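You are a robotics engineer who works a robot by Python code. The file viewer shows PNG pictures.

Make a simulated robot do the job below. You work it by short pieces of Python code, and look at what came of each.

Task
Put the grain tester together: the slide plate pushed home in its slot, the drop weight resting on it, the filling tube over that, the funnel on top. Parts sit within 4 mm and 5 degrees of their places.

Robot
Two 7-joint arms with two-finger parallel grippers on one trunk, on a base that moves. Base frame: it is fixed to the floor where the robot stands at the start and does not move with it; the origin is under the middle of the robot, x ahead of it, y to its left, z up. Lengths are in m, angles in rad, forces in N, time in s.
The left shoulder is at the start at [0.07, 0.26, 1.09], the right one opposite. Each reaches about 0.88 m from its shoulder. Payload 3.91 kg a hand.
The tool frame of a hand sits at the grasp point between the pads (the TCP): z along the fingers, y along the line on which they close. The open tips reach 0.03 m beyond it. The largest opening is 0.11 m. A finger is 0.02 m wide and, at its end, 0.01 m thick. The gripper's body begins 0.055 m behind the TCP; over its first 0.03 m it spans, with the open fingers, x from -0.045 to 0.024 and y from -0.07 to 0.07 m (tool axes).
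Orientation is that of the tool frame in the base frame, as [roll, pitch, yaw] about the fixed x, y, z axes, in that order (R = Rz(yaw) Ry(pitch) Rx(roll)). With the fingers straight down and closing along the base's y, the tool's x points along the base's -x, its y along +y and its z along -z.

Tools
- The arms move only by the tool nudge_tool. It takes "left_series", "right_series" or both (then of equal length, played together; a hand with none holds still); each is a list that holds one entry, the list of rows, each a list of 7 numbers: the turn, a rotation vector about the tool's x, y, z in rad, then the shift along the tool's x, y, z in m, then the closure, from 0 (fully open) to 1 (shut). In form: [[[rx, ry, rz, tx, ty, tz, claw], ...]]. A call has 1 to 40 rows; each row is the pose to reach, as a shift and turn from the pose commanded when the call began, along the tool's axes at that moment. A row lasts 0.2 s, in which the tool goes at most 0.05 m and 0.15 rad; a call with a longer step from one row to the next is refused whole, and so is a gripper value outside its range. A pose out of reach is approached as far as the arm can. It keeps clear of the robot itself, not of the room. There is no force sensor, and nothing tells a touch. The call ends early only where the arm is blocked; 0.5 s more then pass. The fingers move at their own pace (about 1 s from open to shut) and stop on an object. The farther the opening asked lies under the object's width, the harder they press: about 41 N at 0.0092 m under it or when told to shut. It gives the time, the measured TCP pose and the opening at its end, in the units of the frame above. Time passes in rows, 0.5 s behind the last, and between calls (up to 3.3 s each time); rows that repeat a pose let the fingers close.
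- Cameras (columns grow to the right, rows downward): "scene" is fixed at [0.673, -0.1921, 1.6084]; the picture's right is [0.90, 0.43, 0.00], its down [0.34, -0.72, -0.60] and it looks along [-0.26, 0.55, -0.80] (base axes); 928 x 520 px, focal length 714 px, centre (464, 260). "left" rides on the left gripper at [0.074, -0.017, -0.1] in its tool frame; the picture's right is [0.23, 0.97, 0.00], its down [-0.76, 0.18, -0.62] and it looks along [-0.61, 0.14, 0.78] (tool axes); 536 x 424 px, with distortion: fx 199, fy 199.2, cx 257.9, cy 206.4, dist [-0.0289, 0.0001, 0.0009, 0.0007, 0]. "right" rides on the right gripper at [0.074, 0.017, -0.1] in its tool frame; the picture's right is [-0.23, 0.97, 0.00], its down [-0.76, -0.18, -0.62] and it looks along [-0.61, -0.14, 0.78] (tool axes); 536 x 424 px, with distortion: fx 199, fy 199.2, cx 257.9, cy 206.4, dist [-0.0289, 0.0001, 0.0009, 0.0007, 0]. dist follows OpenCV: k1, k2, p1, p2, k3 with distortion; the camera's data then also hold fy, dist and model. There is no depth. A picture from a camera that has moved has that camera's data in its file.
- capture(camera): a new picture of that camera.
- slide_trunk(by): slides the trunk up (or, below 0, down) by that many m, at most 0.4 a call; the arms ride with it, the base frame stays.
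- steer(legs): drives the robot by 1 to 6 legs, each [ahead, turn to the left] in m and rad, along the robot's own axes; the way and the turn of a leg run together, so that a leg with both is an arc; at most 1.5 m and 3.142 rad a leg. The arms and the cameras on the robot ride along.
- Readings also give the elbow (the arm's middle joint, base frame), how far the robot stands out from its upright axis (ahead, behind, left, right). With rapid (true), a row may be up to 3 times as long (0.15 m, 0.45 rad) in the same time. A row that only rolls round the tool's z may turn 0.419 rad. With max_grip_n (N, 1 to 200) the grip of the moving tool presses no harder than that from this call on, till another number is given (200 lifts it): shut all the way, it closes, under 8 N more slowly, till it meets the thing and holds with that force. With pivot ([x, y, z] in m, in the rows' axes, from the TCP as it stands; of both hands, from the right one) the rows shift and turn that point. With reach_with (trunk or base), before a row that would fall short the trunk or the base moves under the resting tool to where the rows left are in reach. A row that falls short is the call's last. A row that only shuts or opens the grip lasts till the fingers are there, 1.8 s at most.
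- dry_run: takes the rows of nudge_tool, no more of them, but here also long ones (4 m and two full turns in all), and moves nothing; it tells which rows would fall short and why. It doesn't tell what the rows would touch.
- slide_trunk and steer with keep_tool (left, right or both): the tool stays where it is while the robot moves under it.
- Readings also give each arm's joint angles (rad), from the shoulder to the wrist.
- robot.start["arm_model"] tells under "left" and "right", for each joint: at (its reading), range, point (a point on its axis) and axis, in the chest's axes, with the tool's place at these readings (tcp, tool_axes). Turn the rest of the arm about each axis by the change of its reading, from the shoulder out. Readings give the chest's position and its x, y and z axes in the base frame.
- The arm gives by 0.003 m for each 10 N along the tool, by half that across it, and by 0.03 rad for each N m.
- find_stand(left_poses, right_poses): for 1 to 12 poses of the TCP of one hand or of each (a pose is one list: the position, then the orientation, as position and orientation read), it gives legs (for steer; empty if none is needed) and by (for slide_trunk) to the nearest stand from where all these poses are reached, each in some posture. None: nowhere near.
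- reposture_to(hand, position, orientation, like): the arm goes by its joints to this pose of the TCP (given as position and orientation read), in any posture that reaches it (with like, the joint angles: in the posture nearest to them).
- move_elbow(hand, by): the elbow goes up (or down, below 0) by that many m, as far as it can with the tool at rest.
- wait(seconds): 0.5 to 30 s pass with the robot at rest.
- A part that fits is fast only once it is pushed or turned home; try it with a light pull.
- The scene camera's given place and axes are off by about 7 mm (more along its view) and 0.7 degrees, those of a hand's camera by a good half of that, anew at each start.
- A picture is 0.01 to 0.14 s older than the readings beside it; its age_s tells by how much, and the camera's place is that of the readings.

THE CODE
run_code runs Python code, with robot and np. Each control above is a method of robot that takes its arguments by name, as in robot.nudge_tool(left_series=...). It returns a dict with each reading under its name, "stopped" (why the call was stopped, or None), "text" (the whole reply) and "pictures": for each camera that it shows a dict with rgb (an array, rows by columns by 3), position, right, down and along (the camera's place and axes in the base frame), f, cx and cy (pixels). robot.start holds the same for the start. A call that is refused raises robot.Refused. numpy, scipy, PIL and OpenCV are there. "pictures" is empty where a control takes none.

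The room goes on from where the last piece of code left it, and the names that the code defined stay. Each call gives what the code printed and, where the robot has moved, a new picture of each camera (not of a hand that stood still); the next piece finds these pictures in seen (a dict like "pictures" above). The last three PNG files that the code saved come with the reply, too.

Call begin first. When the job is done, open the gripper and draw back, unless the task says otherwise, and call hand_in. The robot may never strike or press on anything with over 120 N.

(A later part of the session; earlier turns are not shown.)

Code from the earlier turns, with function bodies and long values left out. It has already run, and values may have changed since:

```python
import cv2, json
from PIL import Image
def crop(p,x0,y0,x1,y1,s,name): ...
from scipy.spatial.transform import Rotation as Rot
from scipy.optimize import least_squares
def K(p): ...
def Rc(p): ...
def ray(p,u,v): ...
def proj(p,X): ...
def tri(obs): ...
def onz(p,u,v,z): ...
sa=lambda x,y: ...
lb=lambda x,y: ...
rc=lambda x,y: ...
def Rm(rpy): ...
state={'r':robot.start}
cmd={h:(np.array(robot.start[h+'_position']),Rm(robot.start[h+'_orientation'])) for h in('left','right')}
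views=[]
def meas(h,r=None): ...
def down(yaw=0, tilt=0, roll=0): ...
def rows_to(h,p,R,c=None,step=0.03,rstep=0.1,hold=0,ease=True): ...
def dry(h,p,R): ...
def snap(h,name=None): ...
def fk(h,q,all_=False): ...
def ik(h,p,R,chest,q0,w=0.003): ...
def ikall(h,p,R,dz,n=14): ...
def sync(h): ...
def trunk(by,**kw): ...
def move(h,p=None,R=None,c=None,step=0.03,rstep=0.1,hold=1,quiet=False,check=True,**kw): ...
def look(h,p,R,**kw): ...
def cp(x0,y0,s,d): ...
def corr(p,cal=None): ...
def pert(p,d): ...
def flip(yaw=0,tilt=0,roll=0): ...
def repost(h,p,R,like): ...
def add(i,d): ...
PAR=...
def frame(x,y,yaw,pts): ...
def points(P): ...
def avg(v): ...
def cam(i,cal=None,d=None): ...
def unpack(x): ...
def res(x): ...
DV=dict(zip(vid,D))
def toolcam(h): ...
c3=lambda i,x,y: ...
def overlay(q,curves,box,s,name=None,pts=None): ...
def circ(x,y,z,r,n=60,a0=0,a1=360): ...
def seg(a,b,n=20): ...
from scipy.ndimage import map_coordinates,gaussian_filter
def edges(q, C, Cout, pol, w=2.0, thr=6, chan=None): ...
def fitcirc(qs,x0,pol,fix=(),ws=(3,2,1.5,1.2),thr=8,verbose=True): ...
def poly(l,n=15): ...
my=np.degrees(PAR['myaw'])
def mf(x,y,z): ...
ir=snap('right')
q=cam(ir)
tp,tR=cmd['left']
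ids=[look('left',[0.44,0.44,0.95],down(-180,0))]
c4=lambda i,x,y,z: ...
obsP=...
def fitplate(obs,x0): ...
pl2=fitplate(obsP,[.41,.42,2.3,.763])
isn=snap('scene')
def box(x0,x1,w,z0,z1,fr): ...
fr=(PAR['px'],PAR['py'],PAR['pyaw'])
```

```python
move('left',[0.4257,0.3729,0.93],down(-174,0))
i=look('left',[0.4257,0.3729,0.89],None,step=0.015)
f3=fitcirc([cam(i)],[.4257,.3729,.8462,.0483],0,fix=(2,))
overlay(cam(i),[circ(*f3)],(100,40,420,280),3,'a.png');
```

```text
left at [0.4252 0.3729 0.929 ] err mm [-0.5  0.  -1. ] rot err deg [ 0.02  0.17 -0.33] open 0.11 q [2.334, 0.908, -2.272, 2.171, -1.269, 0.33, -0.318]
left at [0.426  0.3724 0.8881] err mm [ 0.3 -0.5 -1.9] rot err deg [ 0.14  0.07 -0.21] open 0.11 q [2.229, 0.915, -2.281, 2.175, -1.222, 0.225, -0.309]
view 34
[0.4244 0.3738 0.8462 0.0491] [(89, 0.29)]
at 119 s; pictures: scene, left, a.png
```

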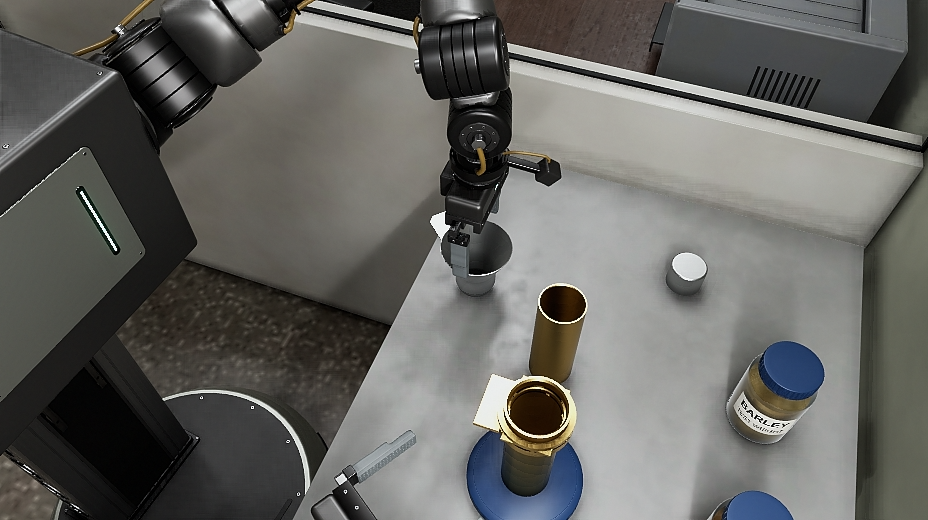

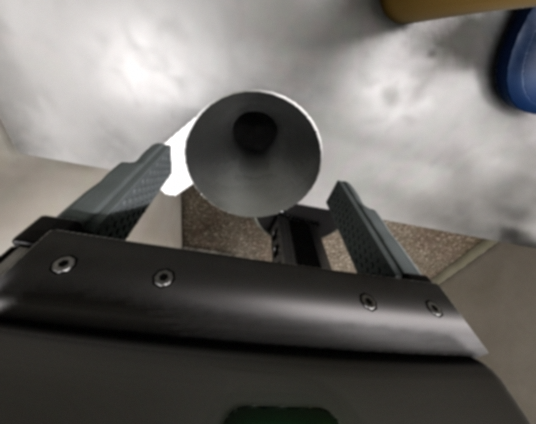

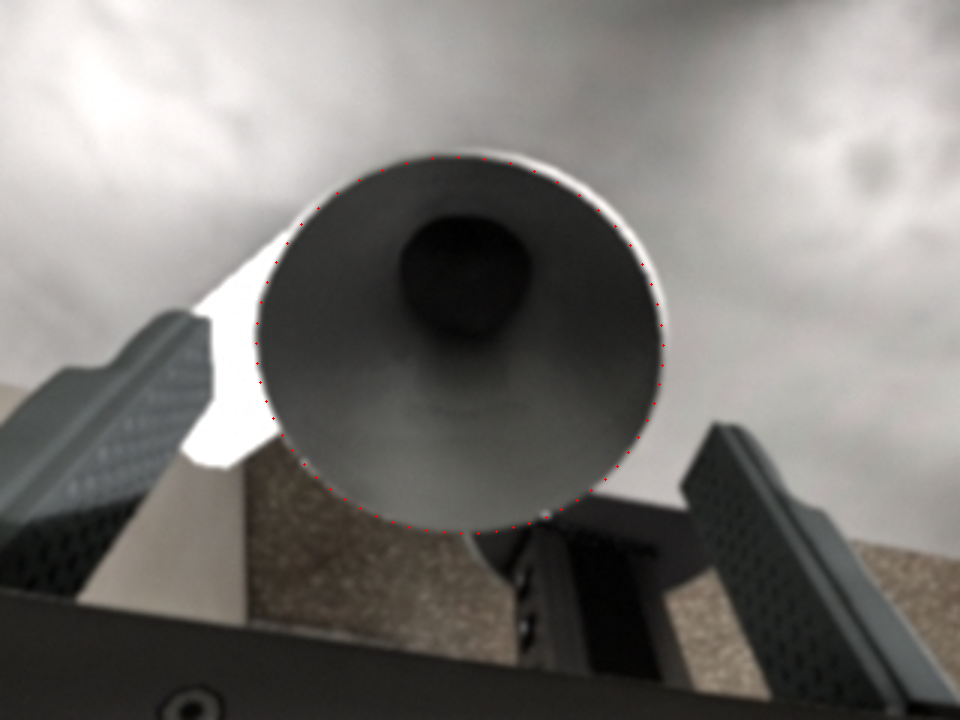

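```python
move('left',[0.4252,0.3735,0.847],step=0.008)
ia=snap('left')
move('left',c=1.0,hold=8,max_grip_n=25)
ib=snap('left')
move('left',[0.4252,0.3735,0.854],step=0.003,hold=8)
ic=snap('left')
Image.fromarray(np.hstack([overlay(views[i],[],(130,70,400,280),2) for i in(ia,ib,ic)])).save('a.png')
```

```text
left at [0.4252 0.3737 0.8483] err mm [0.  0.2 1.3] rot err deg [ 0.14  0.07 -0.21] open 0.11 q [2.098, 0.93, -2.265, 2.164, -1.192, 0.115, -0.323]
left at [0.4252 0.3737 0.8481] err mm [0.  0.2 1.1] rot err deg [ 0.13  0.19 -0.21] open 0.0993 q [2.098, 0.93, -2.265, 2.164, -1.192, 0.117, -0.323]
left at [0.4263 0.3725 0.8544] err mm [ 1.1 -1.   0.4] rot err deg [ 0.14  0.07 -0.21] open 0.0993 q [2.114, 0.93, -2.257, 2.164, -1.204, 0.133, -0.323]
at 126 s; pictures: scene, left, a.png
```

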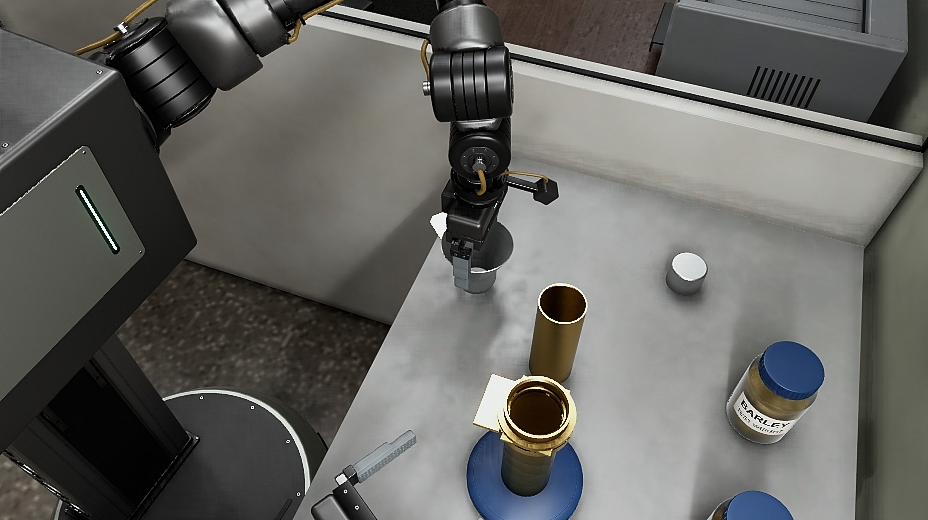

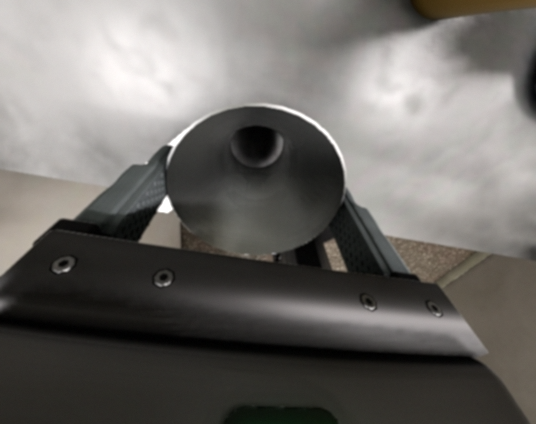

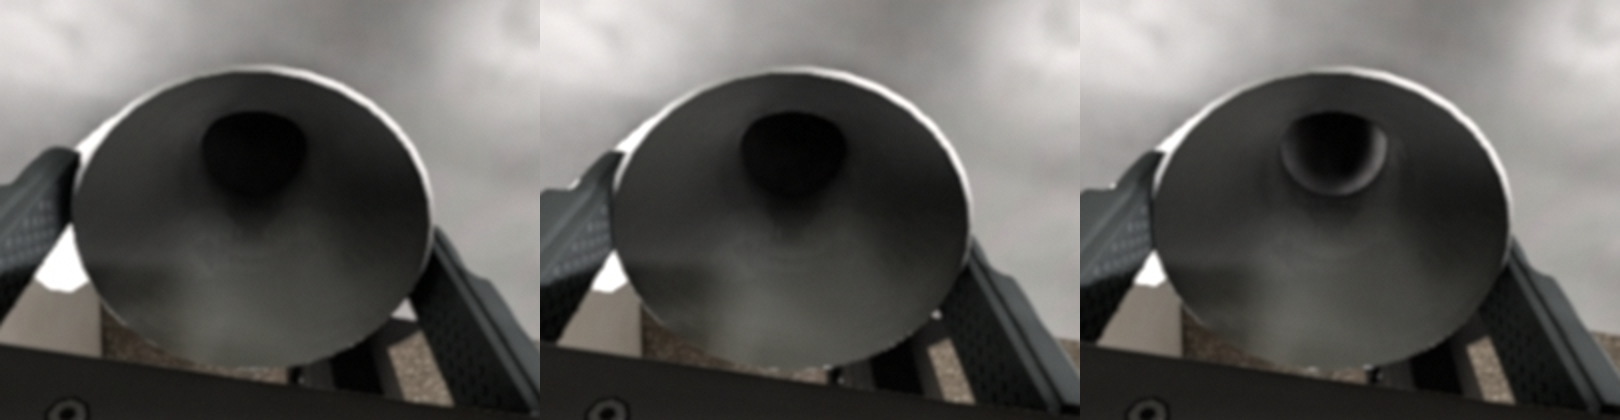

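```python
def held(h,w,tol=0.004):
    o=state['r'][h+'_opening']
    if abs(o-w)>tol: raise RuntimeError(f'grip lost {o}')
move('left',[0.47,0.385,0.856],step=0.008);held('left',.0993)
move('left',[0.535,0.43,0.856],step=0.008);held('left',.0993)
ia=snap('left')
move('left',[0.535,0.43,0.8468],step=0.002,hold=3)
move('left',c=0.0,hold=5)
ib=snap('left')
move('left',[0.535,0.43,0.92],step=0.012)
Image.fromarray(np.hstack([overlay(views[i],[],(130,70,400,280),2) for i in(ia,ib)])).save('a.png')
```

```text
left at [0.4692 0.3864 0.8553] err mm [-0.8  1.4 -0.7] rot err deg [ 0.13  0.19 -0.21] open 0.0993 q [2.079, 0.881, -2.248, 1.974, -1.203, 0.187, -0.452]
left at [0.5347 0.4304 0.8566] err mm [-0.3  0.4  0.6] rot err deg [ 0.02  0.17 -0.21] open 0.0993 q [2.028, 0.822, -2.276, 1.625, -1.199, 0.288, -0.723]
left at [0.5359 0.4292 0.8483] err mm [ 0.9 -0.8  1.5] rot err deg [ 0.14  0.07 -0.21] open 0.0993 q [1.993, 0.829, -2.243, 1.616, -1.21, 0.265, -0.73]
left at [0.536  0.4293 0.848 ] err mm [ 1.  -0.7  1.2] rot err deg [ 0.13  0.19 -0.21] open 0.11 q [1.993, 0.829, -2.244, 1.614, -1.208, 0.267, -0.731]
left at [0.5353 0.4305 0.9201] err mm [0.3 0.5 0.1] rot err deg [ 0.02  0.17 -0.21] open 0.11 q [2.129, 0.819, -2.211, 1.604, -1.347, 0.365, -0.764]
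at 138 s; pictures: scene, left, a.png
```

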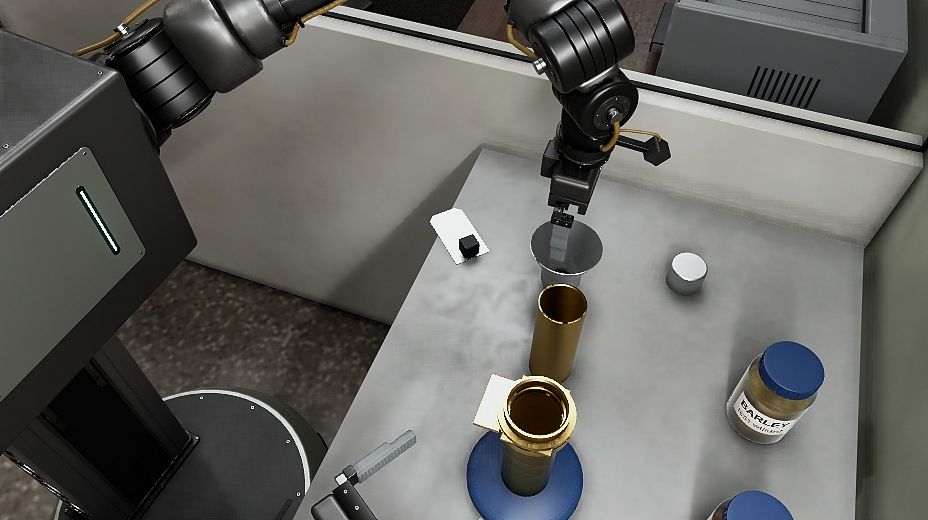

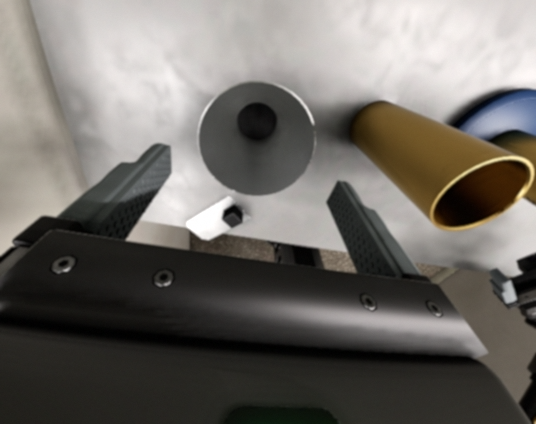

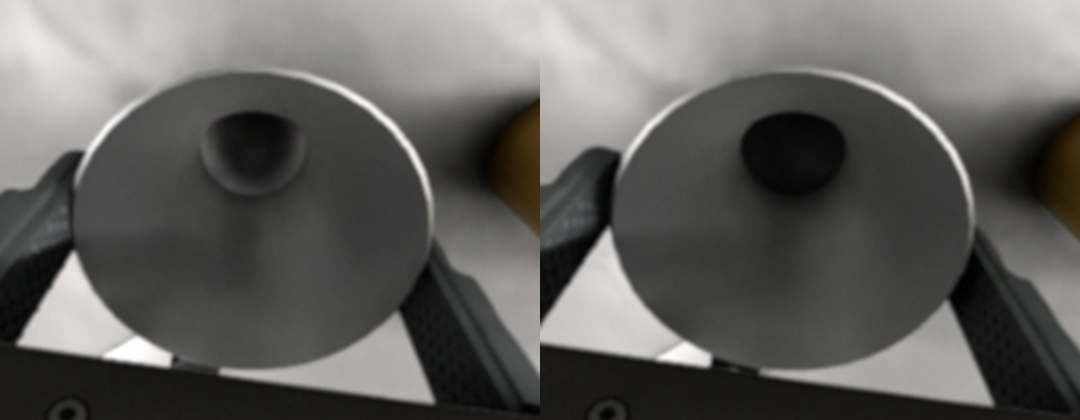

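```python
move('left',[0.40,0.42,0.92],down(-110,0),c=0.45)
move('left',[0.3925,0.4223,0.88],down(142.9-180,0))
i=look('left',[0.3925,0.4223,0.83],None,step=0.015)
def platecurves(x):
    P=dict(PAR);P.update(px=x[0],py=x[1],pyaw=x[2],pz=x[3]);pt=points(P);l=[pt[k] for k in 'ACDEFB'];c=np.mean(l,0)
    out=[]
    for a,b in zip(l,l[1:]+l[:1]):
        n=max(4,int(np.linalg.norm(b-a)/0.002));C=seg(a+(b-a)*.1,b-(b-a)*.1,n);d=np.cross(b-a,[0,0,1]);d/=np.linalg.norm(d);d*=np.sign(d@(a-c))
        out.append((C,C+d*.001))
    return out
def fitcurves(qs,fn,x0,free,pol=0,ws=(4,2.5,1.5,1.2),thr=6,use=None):
    x=np.array(x0,float)
    for w in ws:
        E=[(q,j)+edges(q,C,Co,pol,w,thr) for q in qs for j,(C,Co) in enumerate(fn(x)) if use is None or j in use]
        def f(y):
            z=x.copy();z[free]=y;cs=fn(z)
            return np.concatenate([((proj(q,cs[j][0])-e)*n).sum(1)[ok] for q,j,ok,e,n in E])
        s=least_squares(f,x[free],x_scale=1e-3,loss='cauchy',f_scale=.4);x[free]=s.x
    print(x,len(s.fun),round(float(np.median(np.abs(s.fun))),2));return x
pl3=fitcurves([cam(i)],platecurves,[pl2[0],pl2[1],pl2[2],.7627],[0,1,2,3]);print(np.degrees(pl3[2]),frame(*pl3[:3],[.0135,0,0]))
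pl4=fitcurves([cam(snap('scene'))],platecurves,[pl2[0],pl2[1],pl2[2],.7627],[0,1,2]) if False else None
overlay(cam(i),[c for c,_ in platecurves(pl3)],(130,0,400,260),4,'a.png');
```

```text
left at [0.4    0.4214 0.9195] err mm [ 0.   1.4 -0.5] rot err deg [ 0.02 -0.11 -0.27] open 0.0613 q [2.335, 1.086, -2.232, 2.199, -1.403, 0.284, 0.67]
left at [0.3935 0.422  0.8794] err mm [ 1.  -0.3 -0.6] rot err deg [ 0.1   0.07 -0.  ] open 0.0613 q [2.255, 1.105, -2.271, 2.22, -1.342, 0.187, 1.955]
left at [0.3922 0.4218 0.83  ] err mm [-0.3 -0.5  0. ] rot err deg [ 0.1   0.07 -0.  ] open 0.0613 q [2.133, 1.101, -2.32, 2.204, -1.241, 0.061, 1.941]
view 40
[0.4031 0.4135 2.4916 0.7626] 131 0.17
142.75661778935748 [[0.3924 0.4217 0.    ]]
at 148 s; pictures: scene, left, a.png
```

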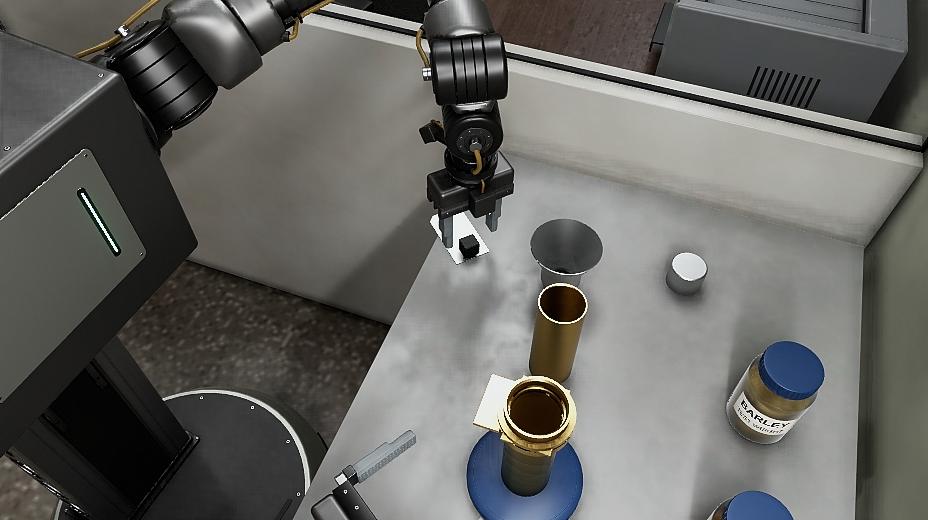

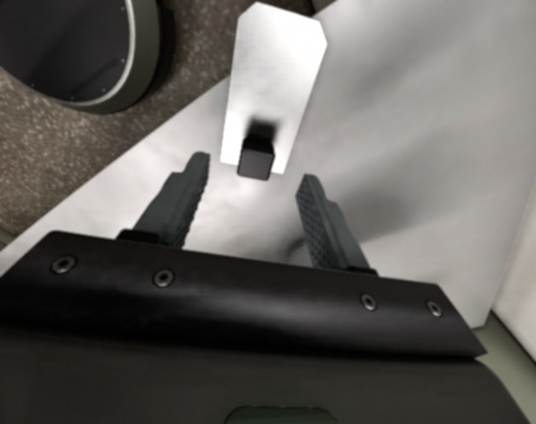

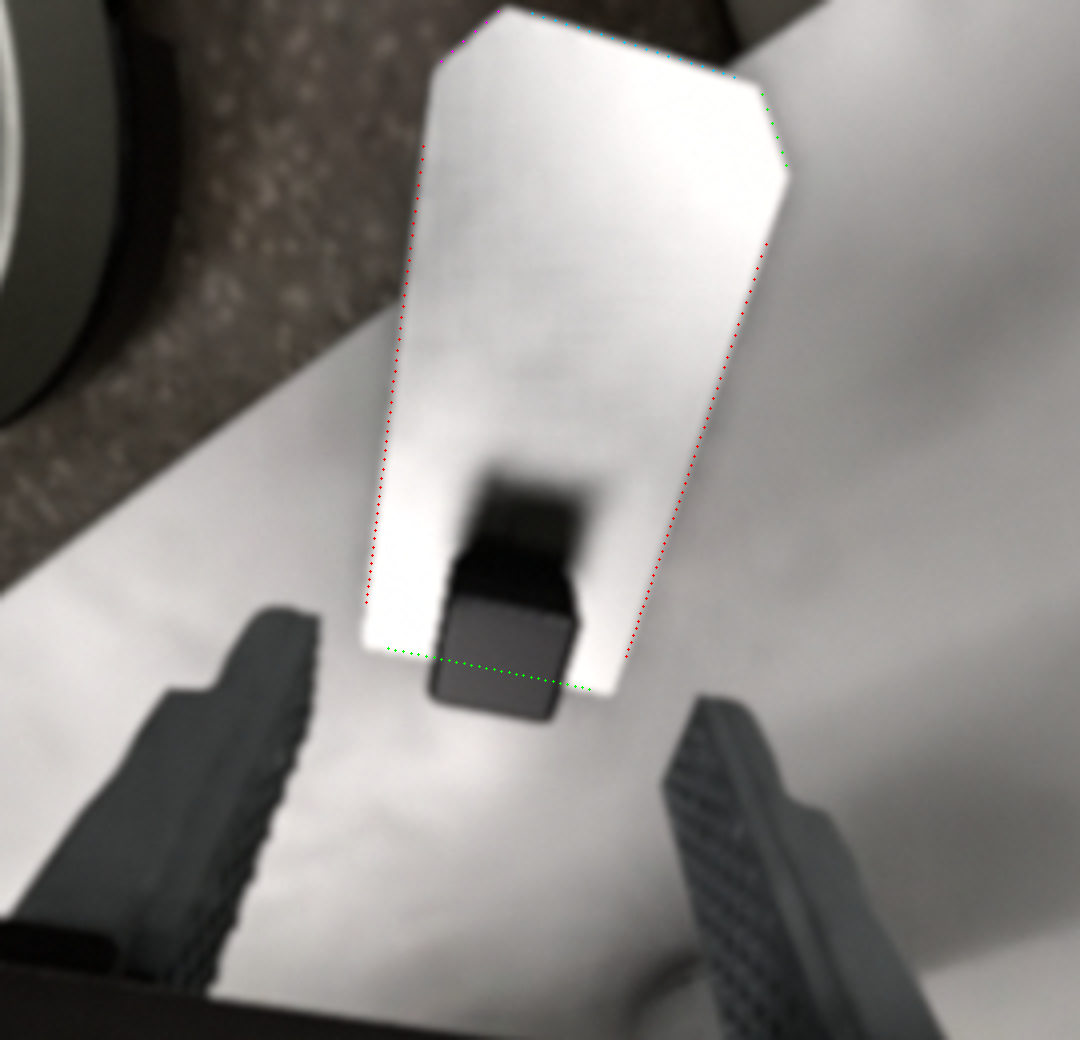

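```python
move('left',[0.3924,0.4217,0.7925],down(142.8-180,0),step=0.006,hold=2)
i0=snap('left')
move('left',c=1.0,hold=8,max_grip_n=200)
i1=snap('left')
move('left',[0.3924,0.4217,0.7945],step=0.002,hold=3);held('left',.025,.003)
move('left',[0.42,0.33,0.7945],down(96-180,0),step=0.006,rstep=0.05);held('left',.025,.003)
i2=snap('left')
Image.fromarray(np.hstack([overlay(views[i],[],(180,0,370,260),3) for i in(i0,i1,i2)])).save('a.png')
```

```text
left at [0.393  0.4217 0.7941] err mm [0.6 0.  1.6] rot err deg [0.1  0.07 0.1 ] open 0.0613 q [1.981, 1.105, -2.274, 2.166, -1.197, -0.031, 1.915]
left at [0.3926 0.4216 0.7938] err mm [ 0.2 -0.1  1.3] rot err deg [0.1  0.07 0.1 ] open 0.025 q [1.979, 1.105, -2.274, 2.168, -1.197, -0.033, 1.915]
left at [0.3924 0.4217 0.7943] err mm [ 0.   0.  -0.2] rot err deg [0.1  0.07 0.1 ] open 0.025 q [1.984, 1.107, -2.272, 2.169, -1.201, -0.03, 1.915]
left at [0.4205 0.3288 0.7946] err mm [ 0.5 -1.2  0.1] rot err deg [-0.02  0.15 -0.26] open 0.025 q [1.902, 0.831, -2.197, 2.182, -1.138, -0.023, 1.375]
at 160 s; pictures: scene, left, a.png
```

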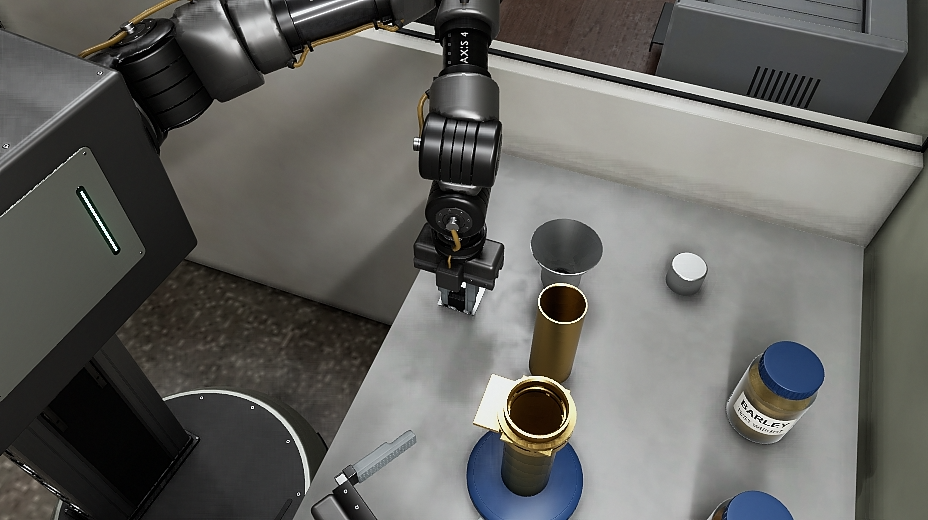

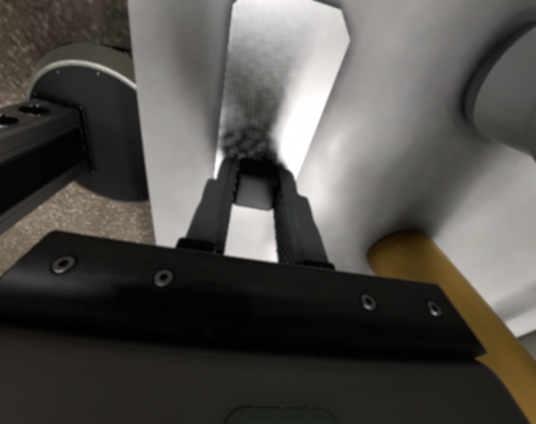

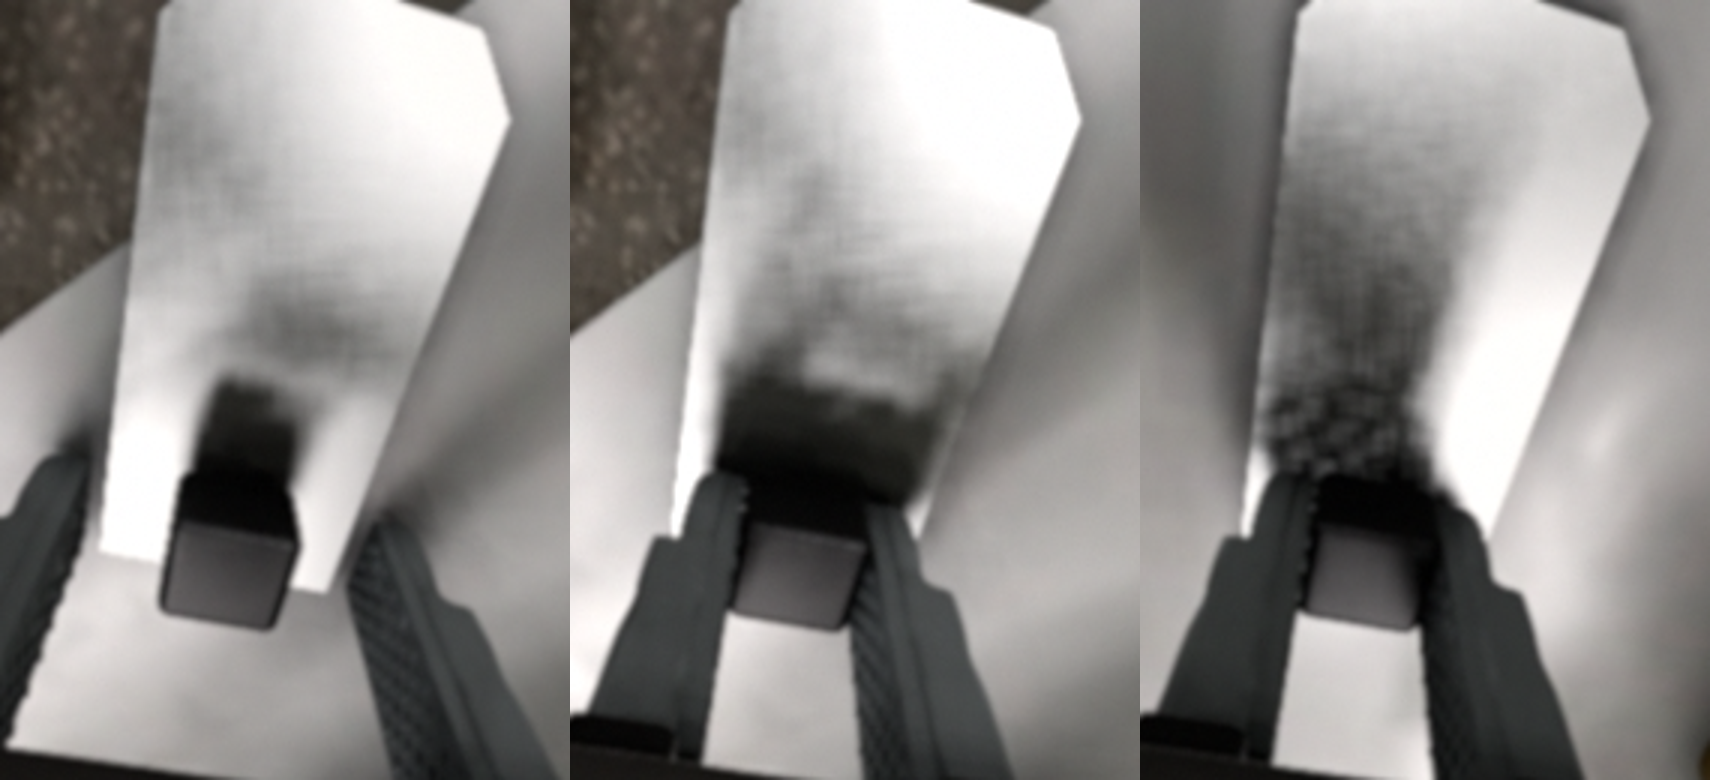

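```python
def tcam(i):
    q=toolcam(views[i]['cam']);q['rgb']=views[i]['rgb'];return q
def plate_tool(x):
    # x: knob-centre foot (tool x,y,z), yaw, pitch (nose down +), roll
    R=Rot.from_euler('zyx',[x[3],-x[4],x[5]]).as_matrix()
    return [((C*[1,-1,1])@R.T+x[:3],(Co*[1,-1,1])@R.T+x[:3]) for C,Co in platecurves([-.0135,0,0,0])]
ph=np.array([0,0,.031,0,0,0])
def inhand(i,x0):
    x=fitcurves([tcam(i)],plate_tool,x0,[0,1,2,3,4],use=[0,1,2,3,4]);print('   view',i,'yaw,pitch deg',np.degrees(x[3:5]).round(2),'nose z',round(x[2]+.089*np.sin(x[4]),4));return x
for i in(i1,i2): ph=inhand(i,ph)
ims=[]
for z in(0.80,0.807,0.82):
    move('left',[0.42,0.33,z],step=0.002,hold=8);held('left',.025,.003)
    i=snap('left');ph=inhand(i,ph);ims.append(overlay(tcam(i),[c for c,_ in plate_tool(ph)],(180,0,370,260),3))
    if abs(ph[4])>0.05: break
Image.fromarray(np.hstack(ims)).save('a.png')
```

```text
[ 0.0005 -0.      0.0299  0.0036  0.0053  0.    ] 83 0.1
   view 42 yaw,pitch deg [0.2 0.3] nose z 0.0303
[0.0004 0.0001 0.0298 0.0023 0.0058 0.    ] 97 0.1
   view 43 yaw,pitch deg [0.13 0.33] nose z 0.0303
left at [0.4208 0.3309 0.8007] err mm [0.8 0.9 0.7] rot err deg [-0.03  0.26 -0.26] open 0.025 q [1.915, 0.836, -2.194, 2.185, -1.147, -0.01, 1.375]
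[0.0002 0.0001 0.0297 0.0002 0.     0.    ] 98 0.1
   view 44 yaw,pitch deg [0.01 0.  ] nose z 0.0297
left at [0.4199 0.3295 0.8075] err mm [-0.1 -0.5  0.5] rot err deg [-0.02  0.15 -0.26] open 0.025 q [1.93, 0.838, -2.187, 2.196, -1.157, 0.003, 1.386]
[ 0.0002  0.0001  0.0299 -0.0011 -0.0043  0.    ] 97 0.1
   view 45 yaw,pitch deg [-0.06 -0.25] nose z 0.0295
left at [0.4198 0.3301 0.82  ] err mm [-0.2  0.1  0. ] rot err deg [-0.02  0.15 -0.26] open 0.025 q [1.96, 0.845, -2.175, 2.204, -1.176, 0.035, 1.391]
[ 0.0001  0.0003  0.0302 -0.0018 -0.0034  0.    ] 94 0.1
   view 46 yaw,pitch deg [-0.1 -0.2] nose z 0.0299
at 170 s; pictures: scene, left, a.png
```

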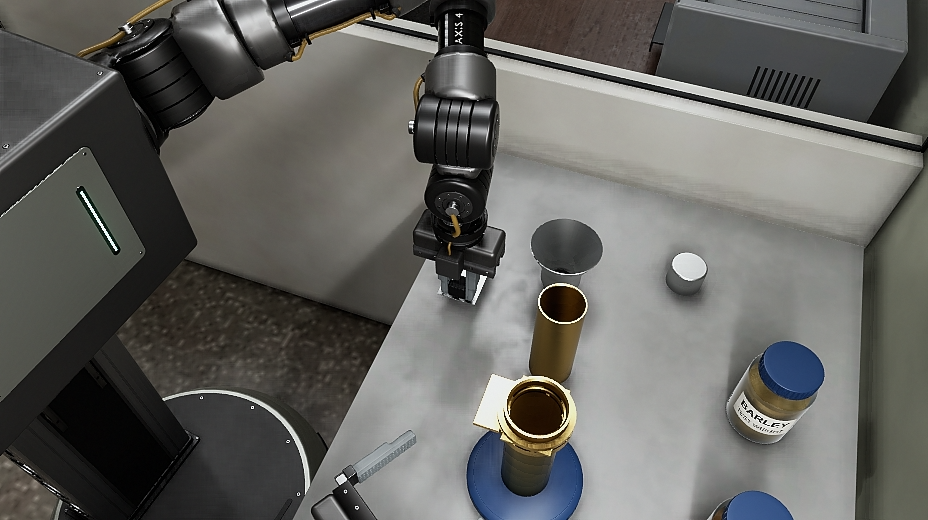

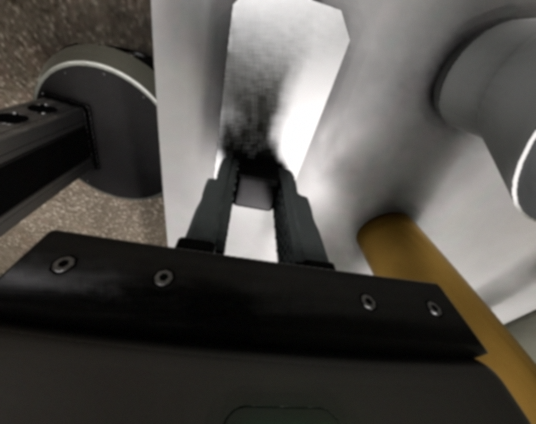

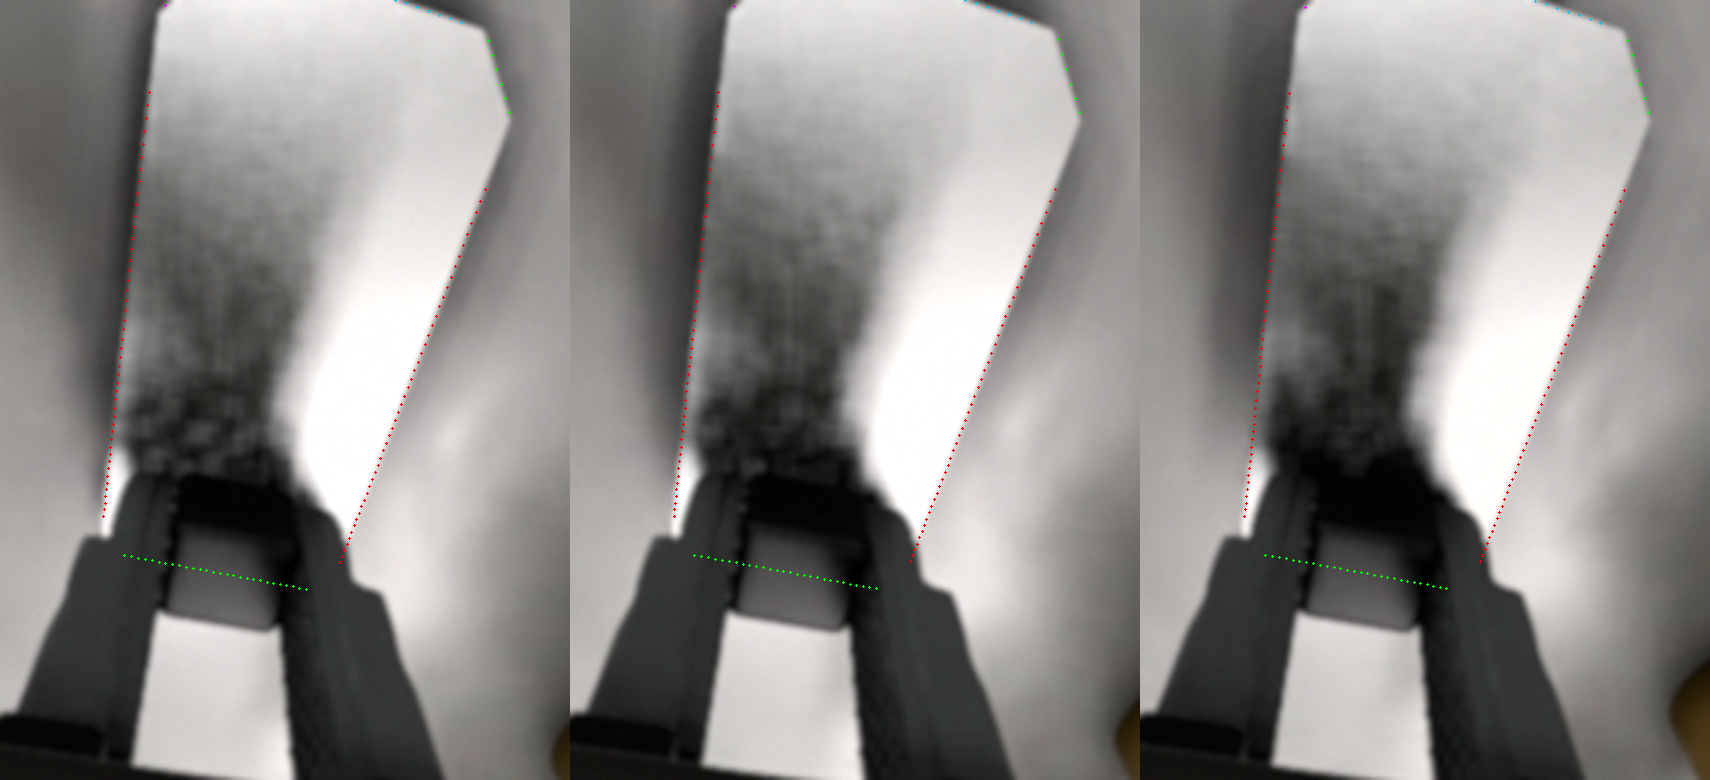

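```python
for z in(0.85,0.89,0.94,0.99):
    move('left',[0.435,0.31,z] if z>0.86 else [0.425,0.325,z],step=0.007,hold=2,quiet=True);held('left',.025,.003)
    i=snap('left');ph=inhand(i,ph)
    if abs(ph[4])>0.03: raise RuntimeError('sag')
move('left',[0.46,0.21,0.995],down(50-180,0),step=0.01,rstep=0.06);held('left',.025,.003)
move('left',mf(-0.138,0,0.99),down(my-180,0),step=0.01,rstep=0.06);held('left',.025,.003)
il=look('left',mf(-0.136,0,0.975),None,step=0.004); ir=snap('right');ph=inhand(il,ph)
crop(views[il],170,0,400,260,4,'a.png');crop(views[ir],60,0,360,160,4,'b.png')
```

```text
[ 0.0002  0.0001  0.0288 -0.0007  0.0193  0.    ] 95 0.1
   view 47 yaw,pitch deg [-0.04  1.1 ] nose z 0.0306
[0.0002 0.0001 0.0286 0.0003 0.0202 0.    ] 99 0.1
   view 48 yaw,pitch deg [0.02 1.16] nose z 0.0304
[0.0001 0.0001 0.0297 0.0008 0.0005 0.    ] 96 0.1
   view 49 yaw,pitch deg [0.04 0.03] nose z 0.0297
[0.0002 0.0001 0.0295 0.0012 0.0025 0.    ] 93 0.11
   view 50 yaw,pitch deg [0.07 0.14] nose z 0.0297
left at [0.4586 0.2102 0.9939] err mm [-1.4  0.2 -1.1] rot err deg [-0.44  0.1  -0.21] open 0.025 q [2.313, 0.501, -2.054, 2.054, -1.178, 0.522, 0.799]
left at [0.4674 0.1202 0.9905] err mm [-1.8 -0.2  0.5] rot err deg [-0.14 -0.07 -0.04] open 0.025 q [2.279, 0.274, -2.026, 1.943, -1.093, 0.545, 0.176]
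left at [0.4702 0.1219 0.975 ] err mm [-1.   1.3  0. ] rot err deg [-0.14 -0.07 -0.04] open 0.025 q [2.25, 0.274, -2.035, 1.95, -1.084, 0.508, 0.182]
view 51
[0.0003 0.     0.0297 0.0042 0.0062 0.    ] 90 0.1
   view 51 yaw,pitch deg [0.24 0.36] nose z 0.0303
at 191 s; pictures: scene, left, a.png, b.png
```

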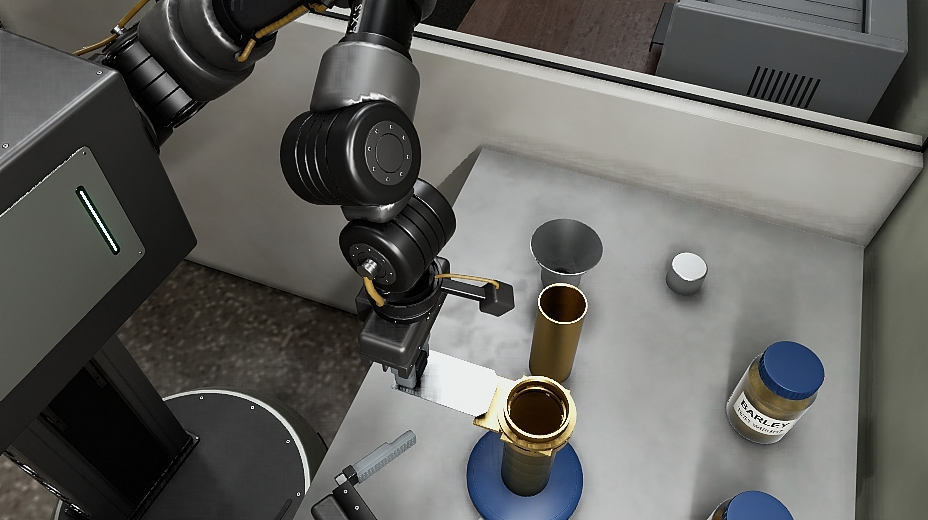

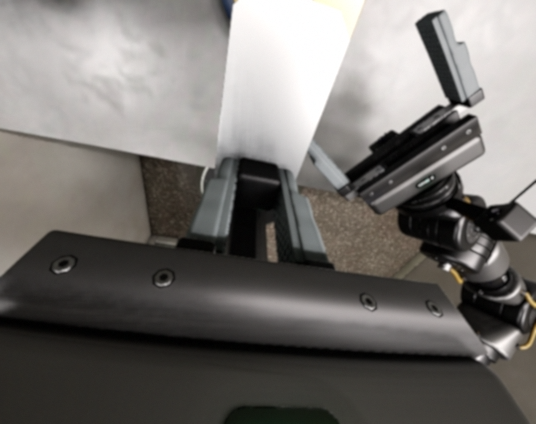

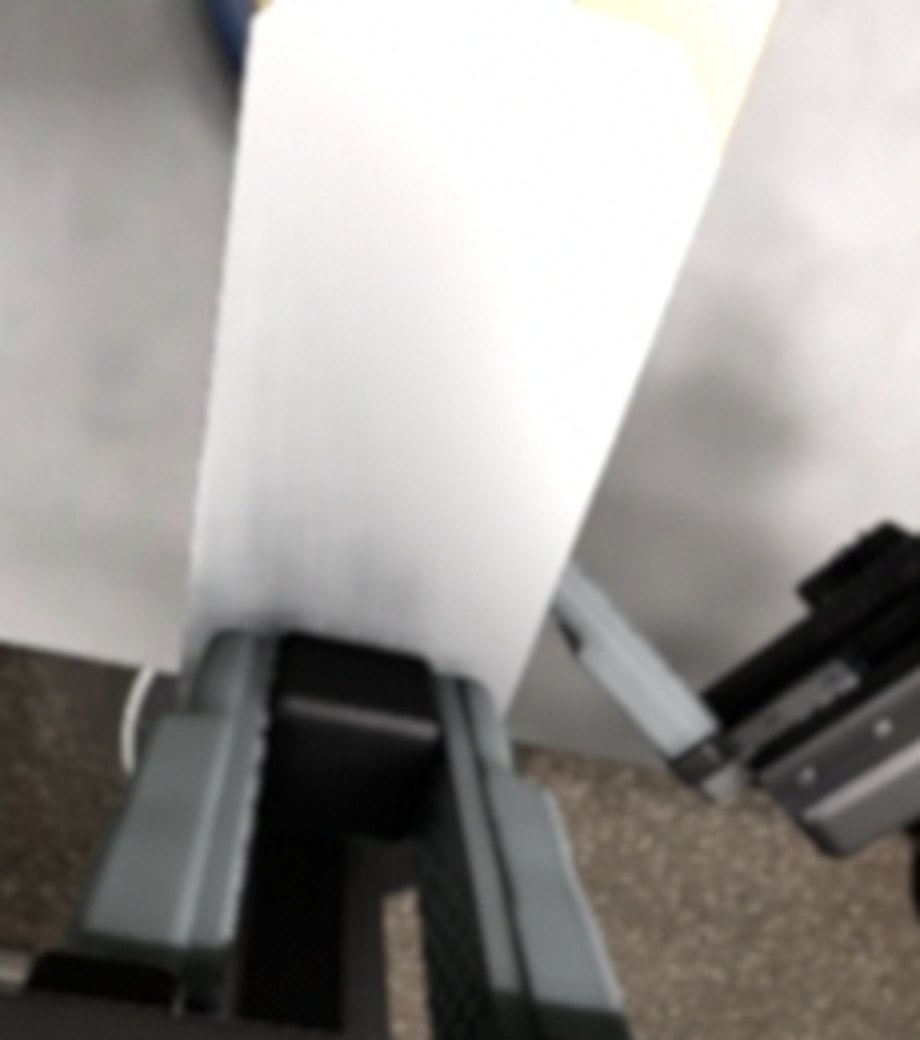

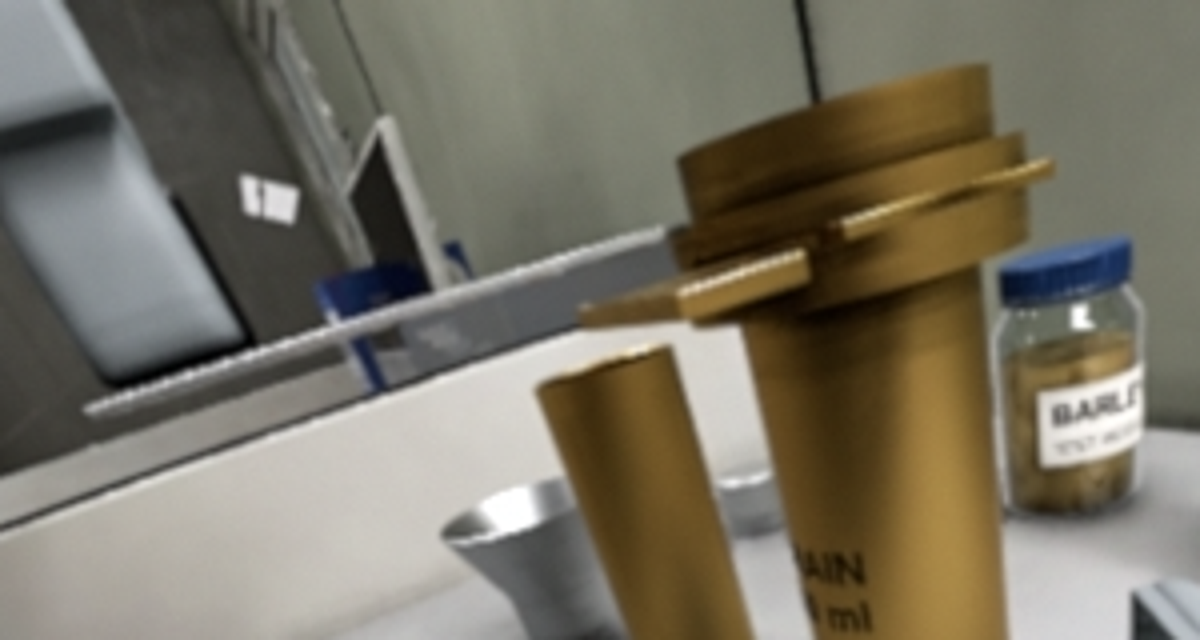

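```python
def locate(i,obs,sig=0.35):
    pt=points(PAR)
    def f(d): return np.r_[((proj(cam(i,None,d),[pt[n] for n in obs])-np.array(list(obs.values())))/sig).ravel(),d[:3]/.0015,d[3:]/.0006]
    s=least_squares(f,np.zeros(6),x_scale=1e-3);DV[i]=s.x;print(np.round(s.x*1000,2),np.round(s.fun[:-6]*sig,1))
RO=cp(60,0,4,dict(G=(676,295),Gb=(684,320),H=(578,312),Hb=(584,328),I=(843,222),M=(1054,158),Mb=(1055,177)))
locate(ir,RO);RQ=cam(ir)
def rq(i):
    q=dict(RQ);q['rgb']=views[i]['rgb'];return q
def tomf(X):
    X=np.atleast_2d(X);c,s=np.cos(PAR['myaw']),np.sin(PAR['myaw']);d=X-[PAR['mx'],PAR['my'],0]
    return np.c_[c*d[:,0]+s*d[:,1],-s*d[:,0]+c*d[:,1],d[:,2]]
def onmy(q,u,v,y):
    o,d=ray(q,u,v);a,b=tomf(o)[0],tomf(o+d)[0];return a+(b-a)*(y-a[1])/(b[1]-a[1])
def zprofile(q,x,y,z0=0.930,z1=0.950,hw=0.004):
    zs=np.arange(z0,z1,0.0002);out=[]
    for z in zs:
        uv=proj(q,frame(PAR['mx'],PAR['my'],PAR['myaw'],[(xx,y,z) for xx in np.linspace(x-hw,x+hw,15)]))
        out.append([map_coordinates(q['rgb'][...,c].astype(float),[uv[:,1],uv[:,0]],order=1).mean() for c in range(3)])
    return zs,np.array(out)
def rect_view(q,y,x0,x1,z0,z1,res=0.000125):
    xs=np.arange(x0,x1,res);zs=np.arange(z1,z0,-res);XX,ZZ=np.meshgrid(xs,zs)
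    uv=proj(q,frame(PAR['mx'],PAR['my'],PAR['myaw'],np.c_[XX.ravel(),np.full(XX.size,y),ZZ.ravel()])).reshape(*XX.shape,2).astype(np.float32)
    return cv2.remap(q['rgb'],uv[...,0],uv[...,1],cv2.INTER_CUBIC)
def sideview(q,name=None,y=-0.028,x0=-0.155,x1=0.045):
    im=rect_view(q,y,x0,x1,0.925,0.965)
    for z in(PAR['zs'],PAR['zs']+PAR['hs']): im[int(round((0.965-z)/0.000125)),::6]=(255,0,0)
    if name: Image.fromarray(im).save(name)
    return im
sideview(rq(ir),'a.png')
for x in(-0.135,-0.12,-0.095,-0.075,-0.064):
    zs,pr=zprofile(rq(ir),x,-0.028,0.939,0.950);gg=np.gradient(pr.mean(1));print(x,zs[gg.argmax()].round(4),zs[gg.argmin()].round(4))
isn=snap('scene')
pw=fitcurves([cam(isn)],platecurves,list(mf(-0.1495,0,0)[:2])+[PAR['myaw'],.945],[0,1,2],ws=(2.5,1.5,1.2),use=[0,1,2,3,4]);print(tomf([pw[0],pw[1],0]),np.degrees(pw[2]-PAR['myaw']))
pt=points(PAR)
overlay(cam(isn),[c for c,_ in platecurves(pw)]+[seg(pt['G'],pt['H']),seg(pt['G'],mf(-.03,-.0298,PAR['zs'])),seg(pt['H'],mf(-.03,.0298,PAR['zs'])),seg(pt['I'],pt['M'])],(380,335,590,465),6,'b.png');
```

```text
[ 0.47  0.51  0.06  0.08 -0.18  0.29] [ 0.  -0.4 -0.1  0.3 -0.2 -0.7  0.1  0.6  0.1 -0.   0.   0.2 -0.   0. ]
-0.135 0.945 0.9462
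-0.12 0.945 0.946
-0.095 0.9442 0.946
-0.075 0.9438 0.946
-0.064 0.944 0.9458
[0.4568 0.1206 0.1089 0.945 ] 117 0.21
[[-0.1502  0.0015  0.    ]] 0.2927764751710262
at 191 s; pictures: a.png, b.png
```

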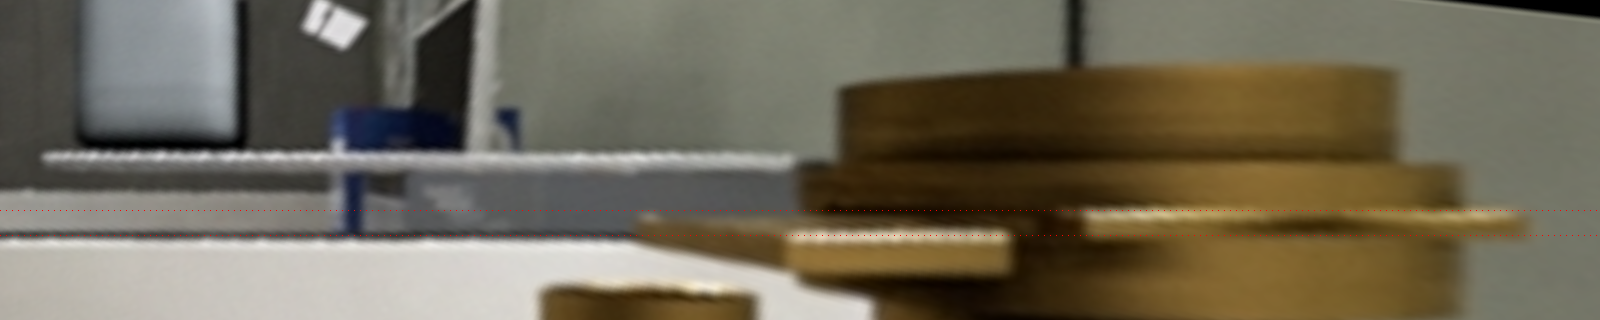

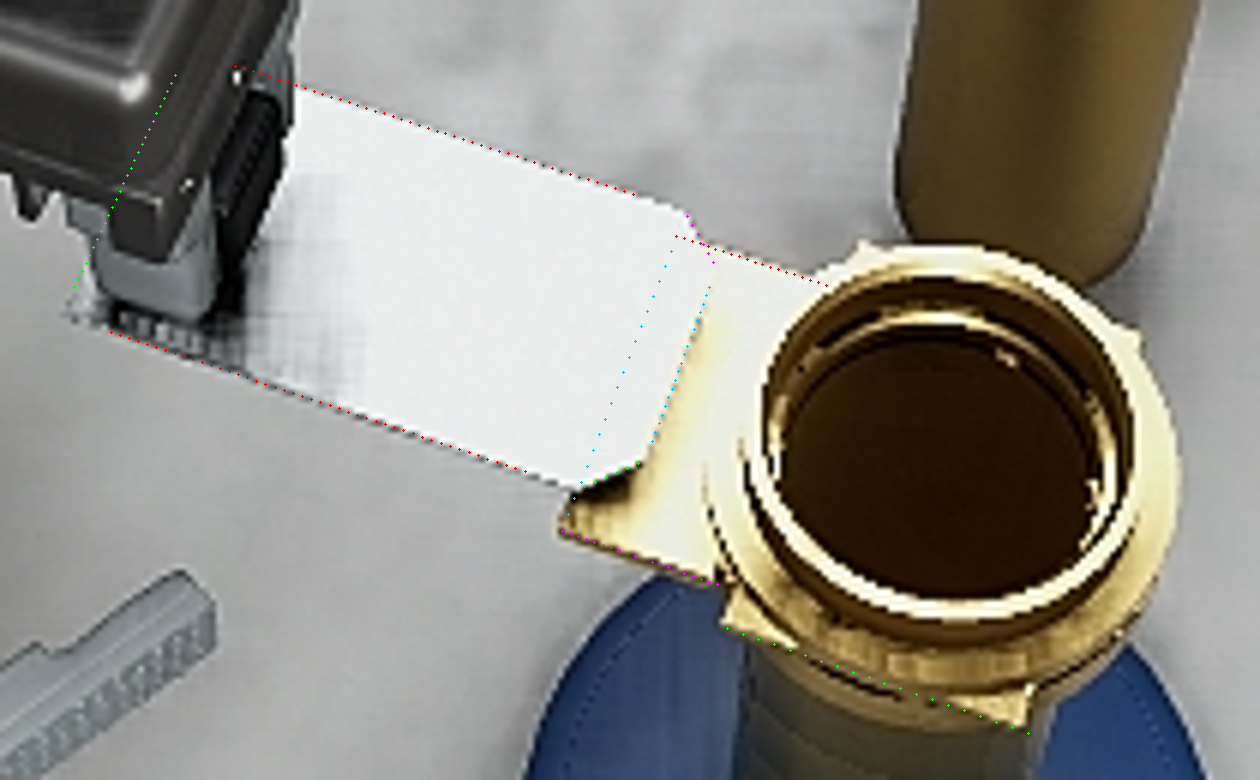

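```python
def check(tag,zp):
    state['r']=robot.wait(seconds=0.5)
    a,b,c=snap('left'),snap('right'),snap('scene');x=tomf(cmd['left'][0])[0]
    try:
        pw=fitcurves([cam(c)],platecurves,list(mf(x[0]-0.0142,0.0003,0)[:2])+[PAR['myaw'],zp],[0,1,2],ws=(2.5,1.5,1.2),use=[0,4,5]+([1,2,3] if x[0]<-0.125 else []));print(tag,'scene: plate rear',tomf([pw[0],pw[1],0]),np.degrees(pw[2]-PAR['myaw']))
    except Exception as e: print(e)
    return a,b,c
move('left',mf(-0.134,-0.0012,0.9685),down(my-180-0.15,0),step=0.002,hold=2)
a,b,c=check('',0.9393)
sideview(rq(b),'a.png');crop(views[c],380,335,590,465,6,'b.png');crop(views[a],190,0,400,120,5,'c.png')
```

```text
left at [0.4727 0.1186 0.9696] err mm [-0.6 -1.   1.1] rot err deg [-0.14 -0.07  0.11] open 0.025 q [2.234, 0.267, -2.039, 1.941, -1.082, 0.496, 0.18]
[0.4594 0.1185 0.1067 0.9393] 117 0.21
 scene: plate rear [[-0.1479 -0.0008  0.    ]] 0.16928413211147922
at 194 s; pictures: scene, left, a.png, b.png, c.png
```

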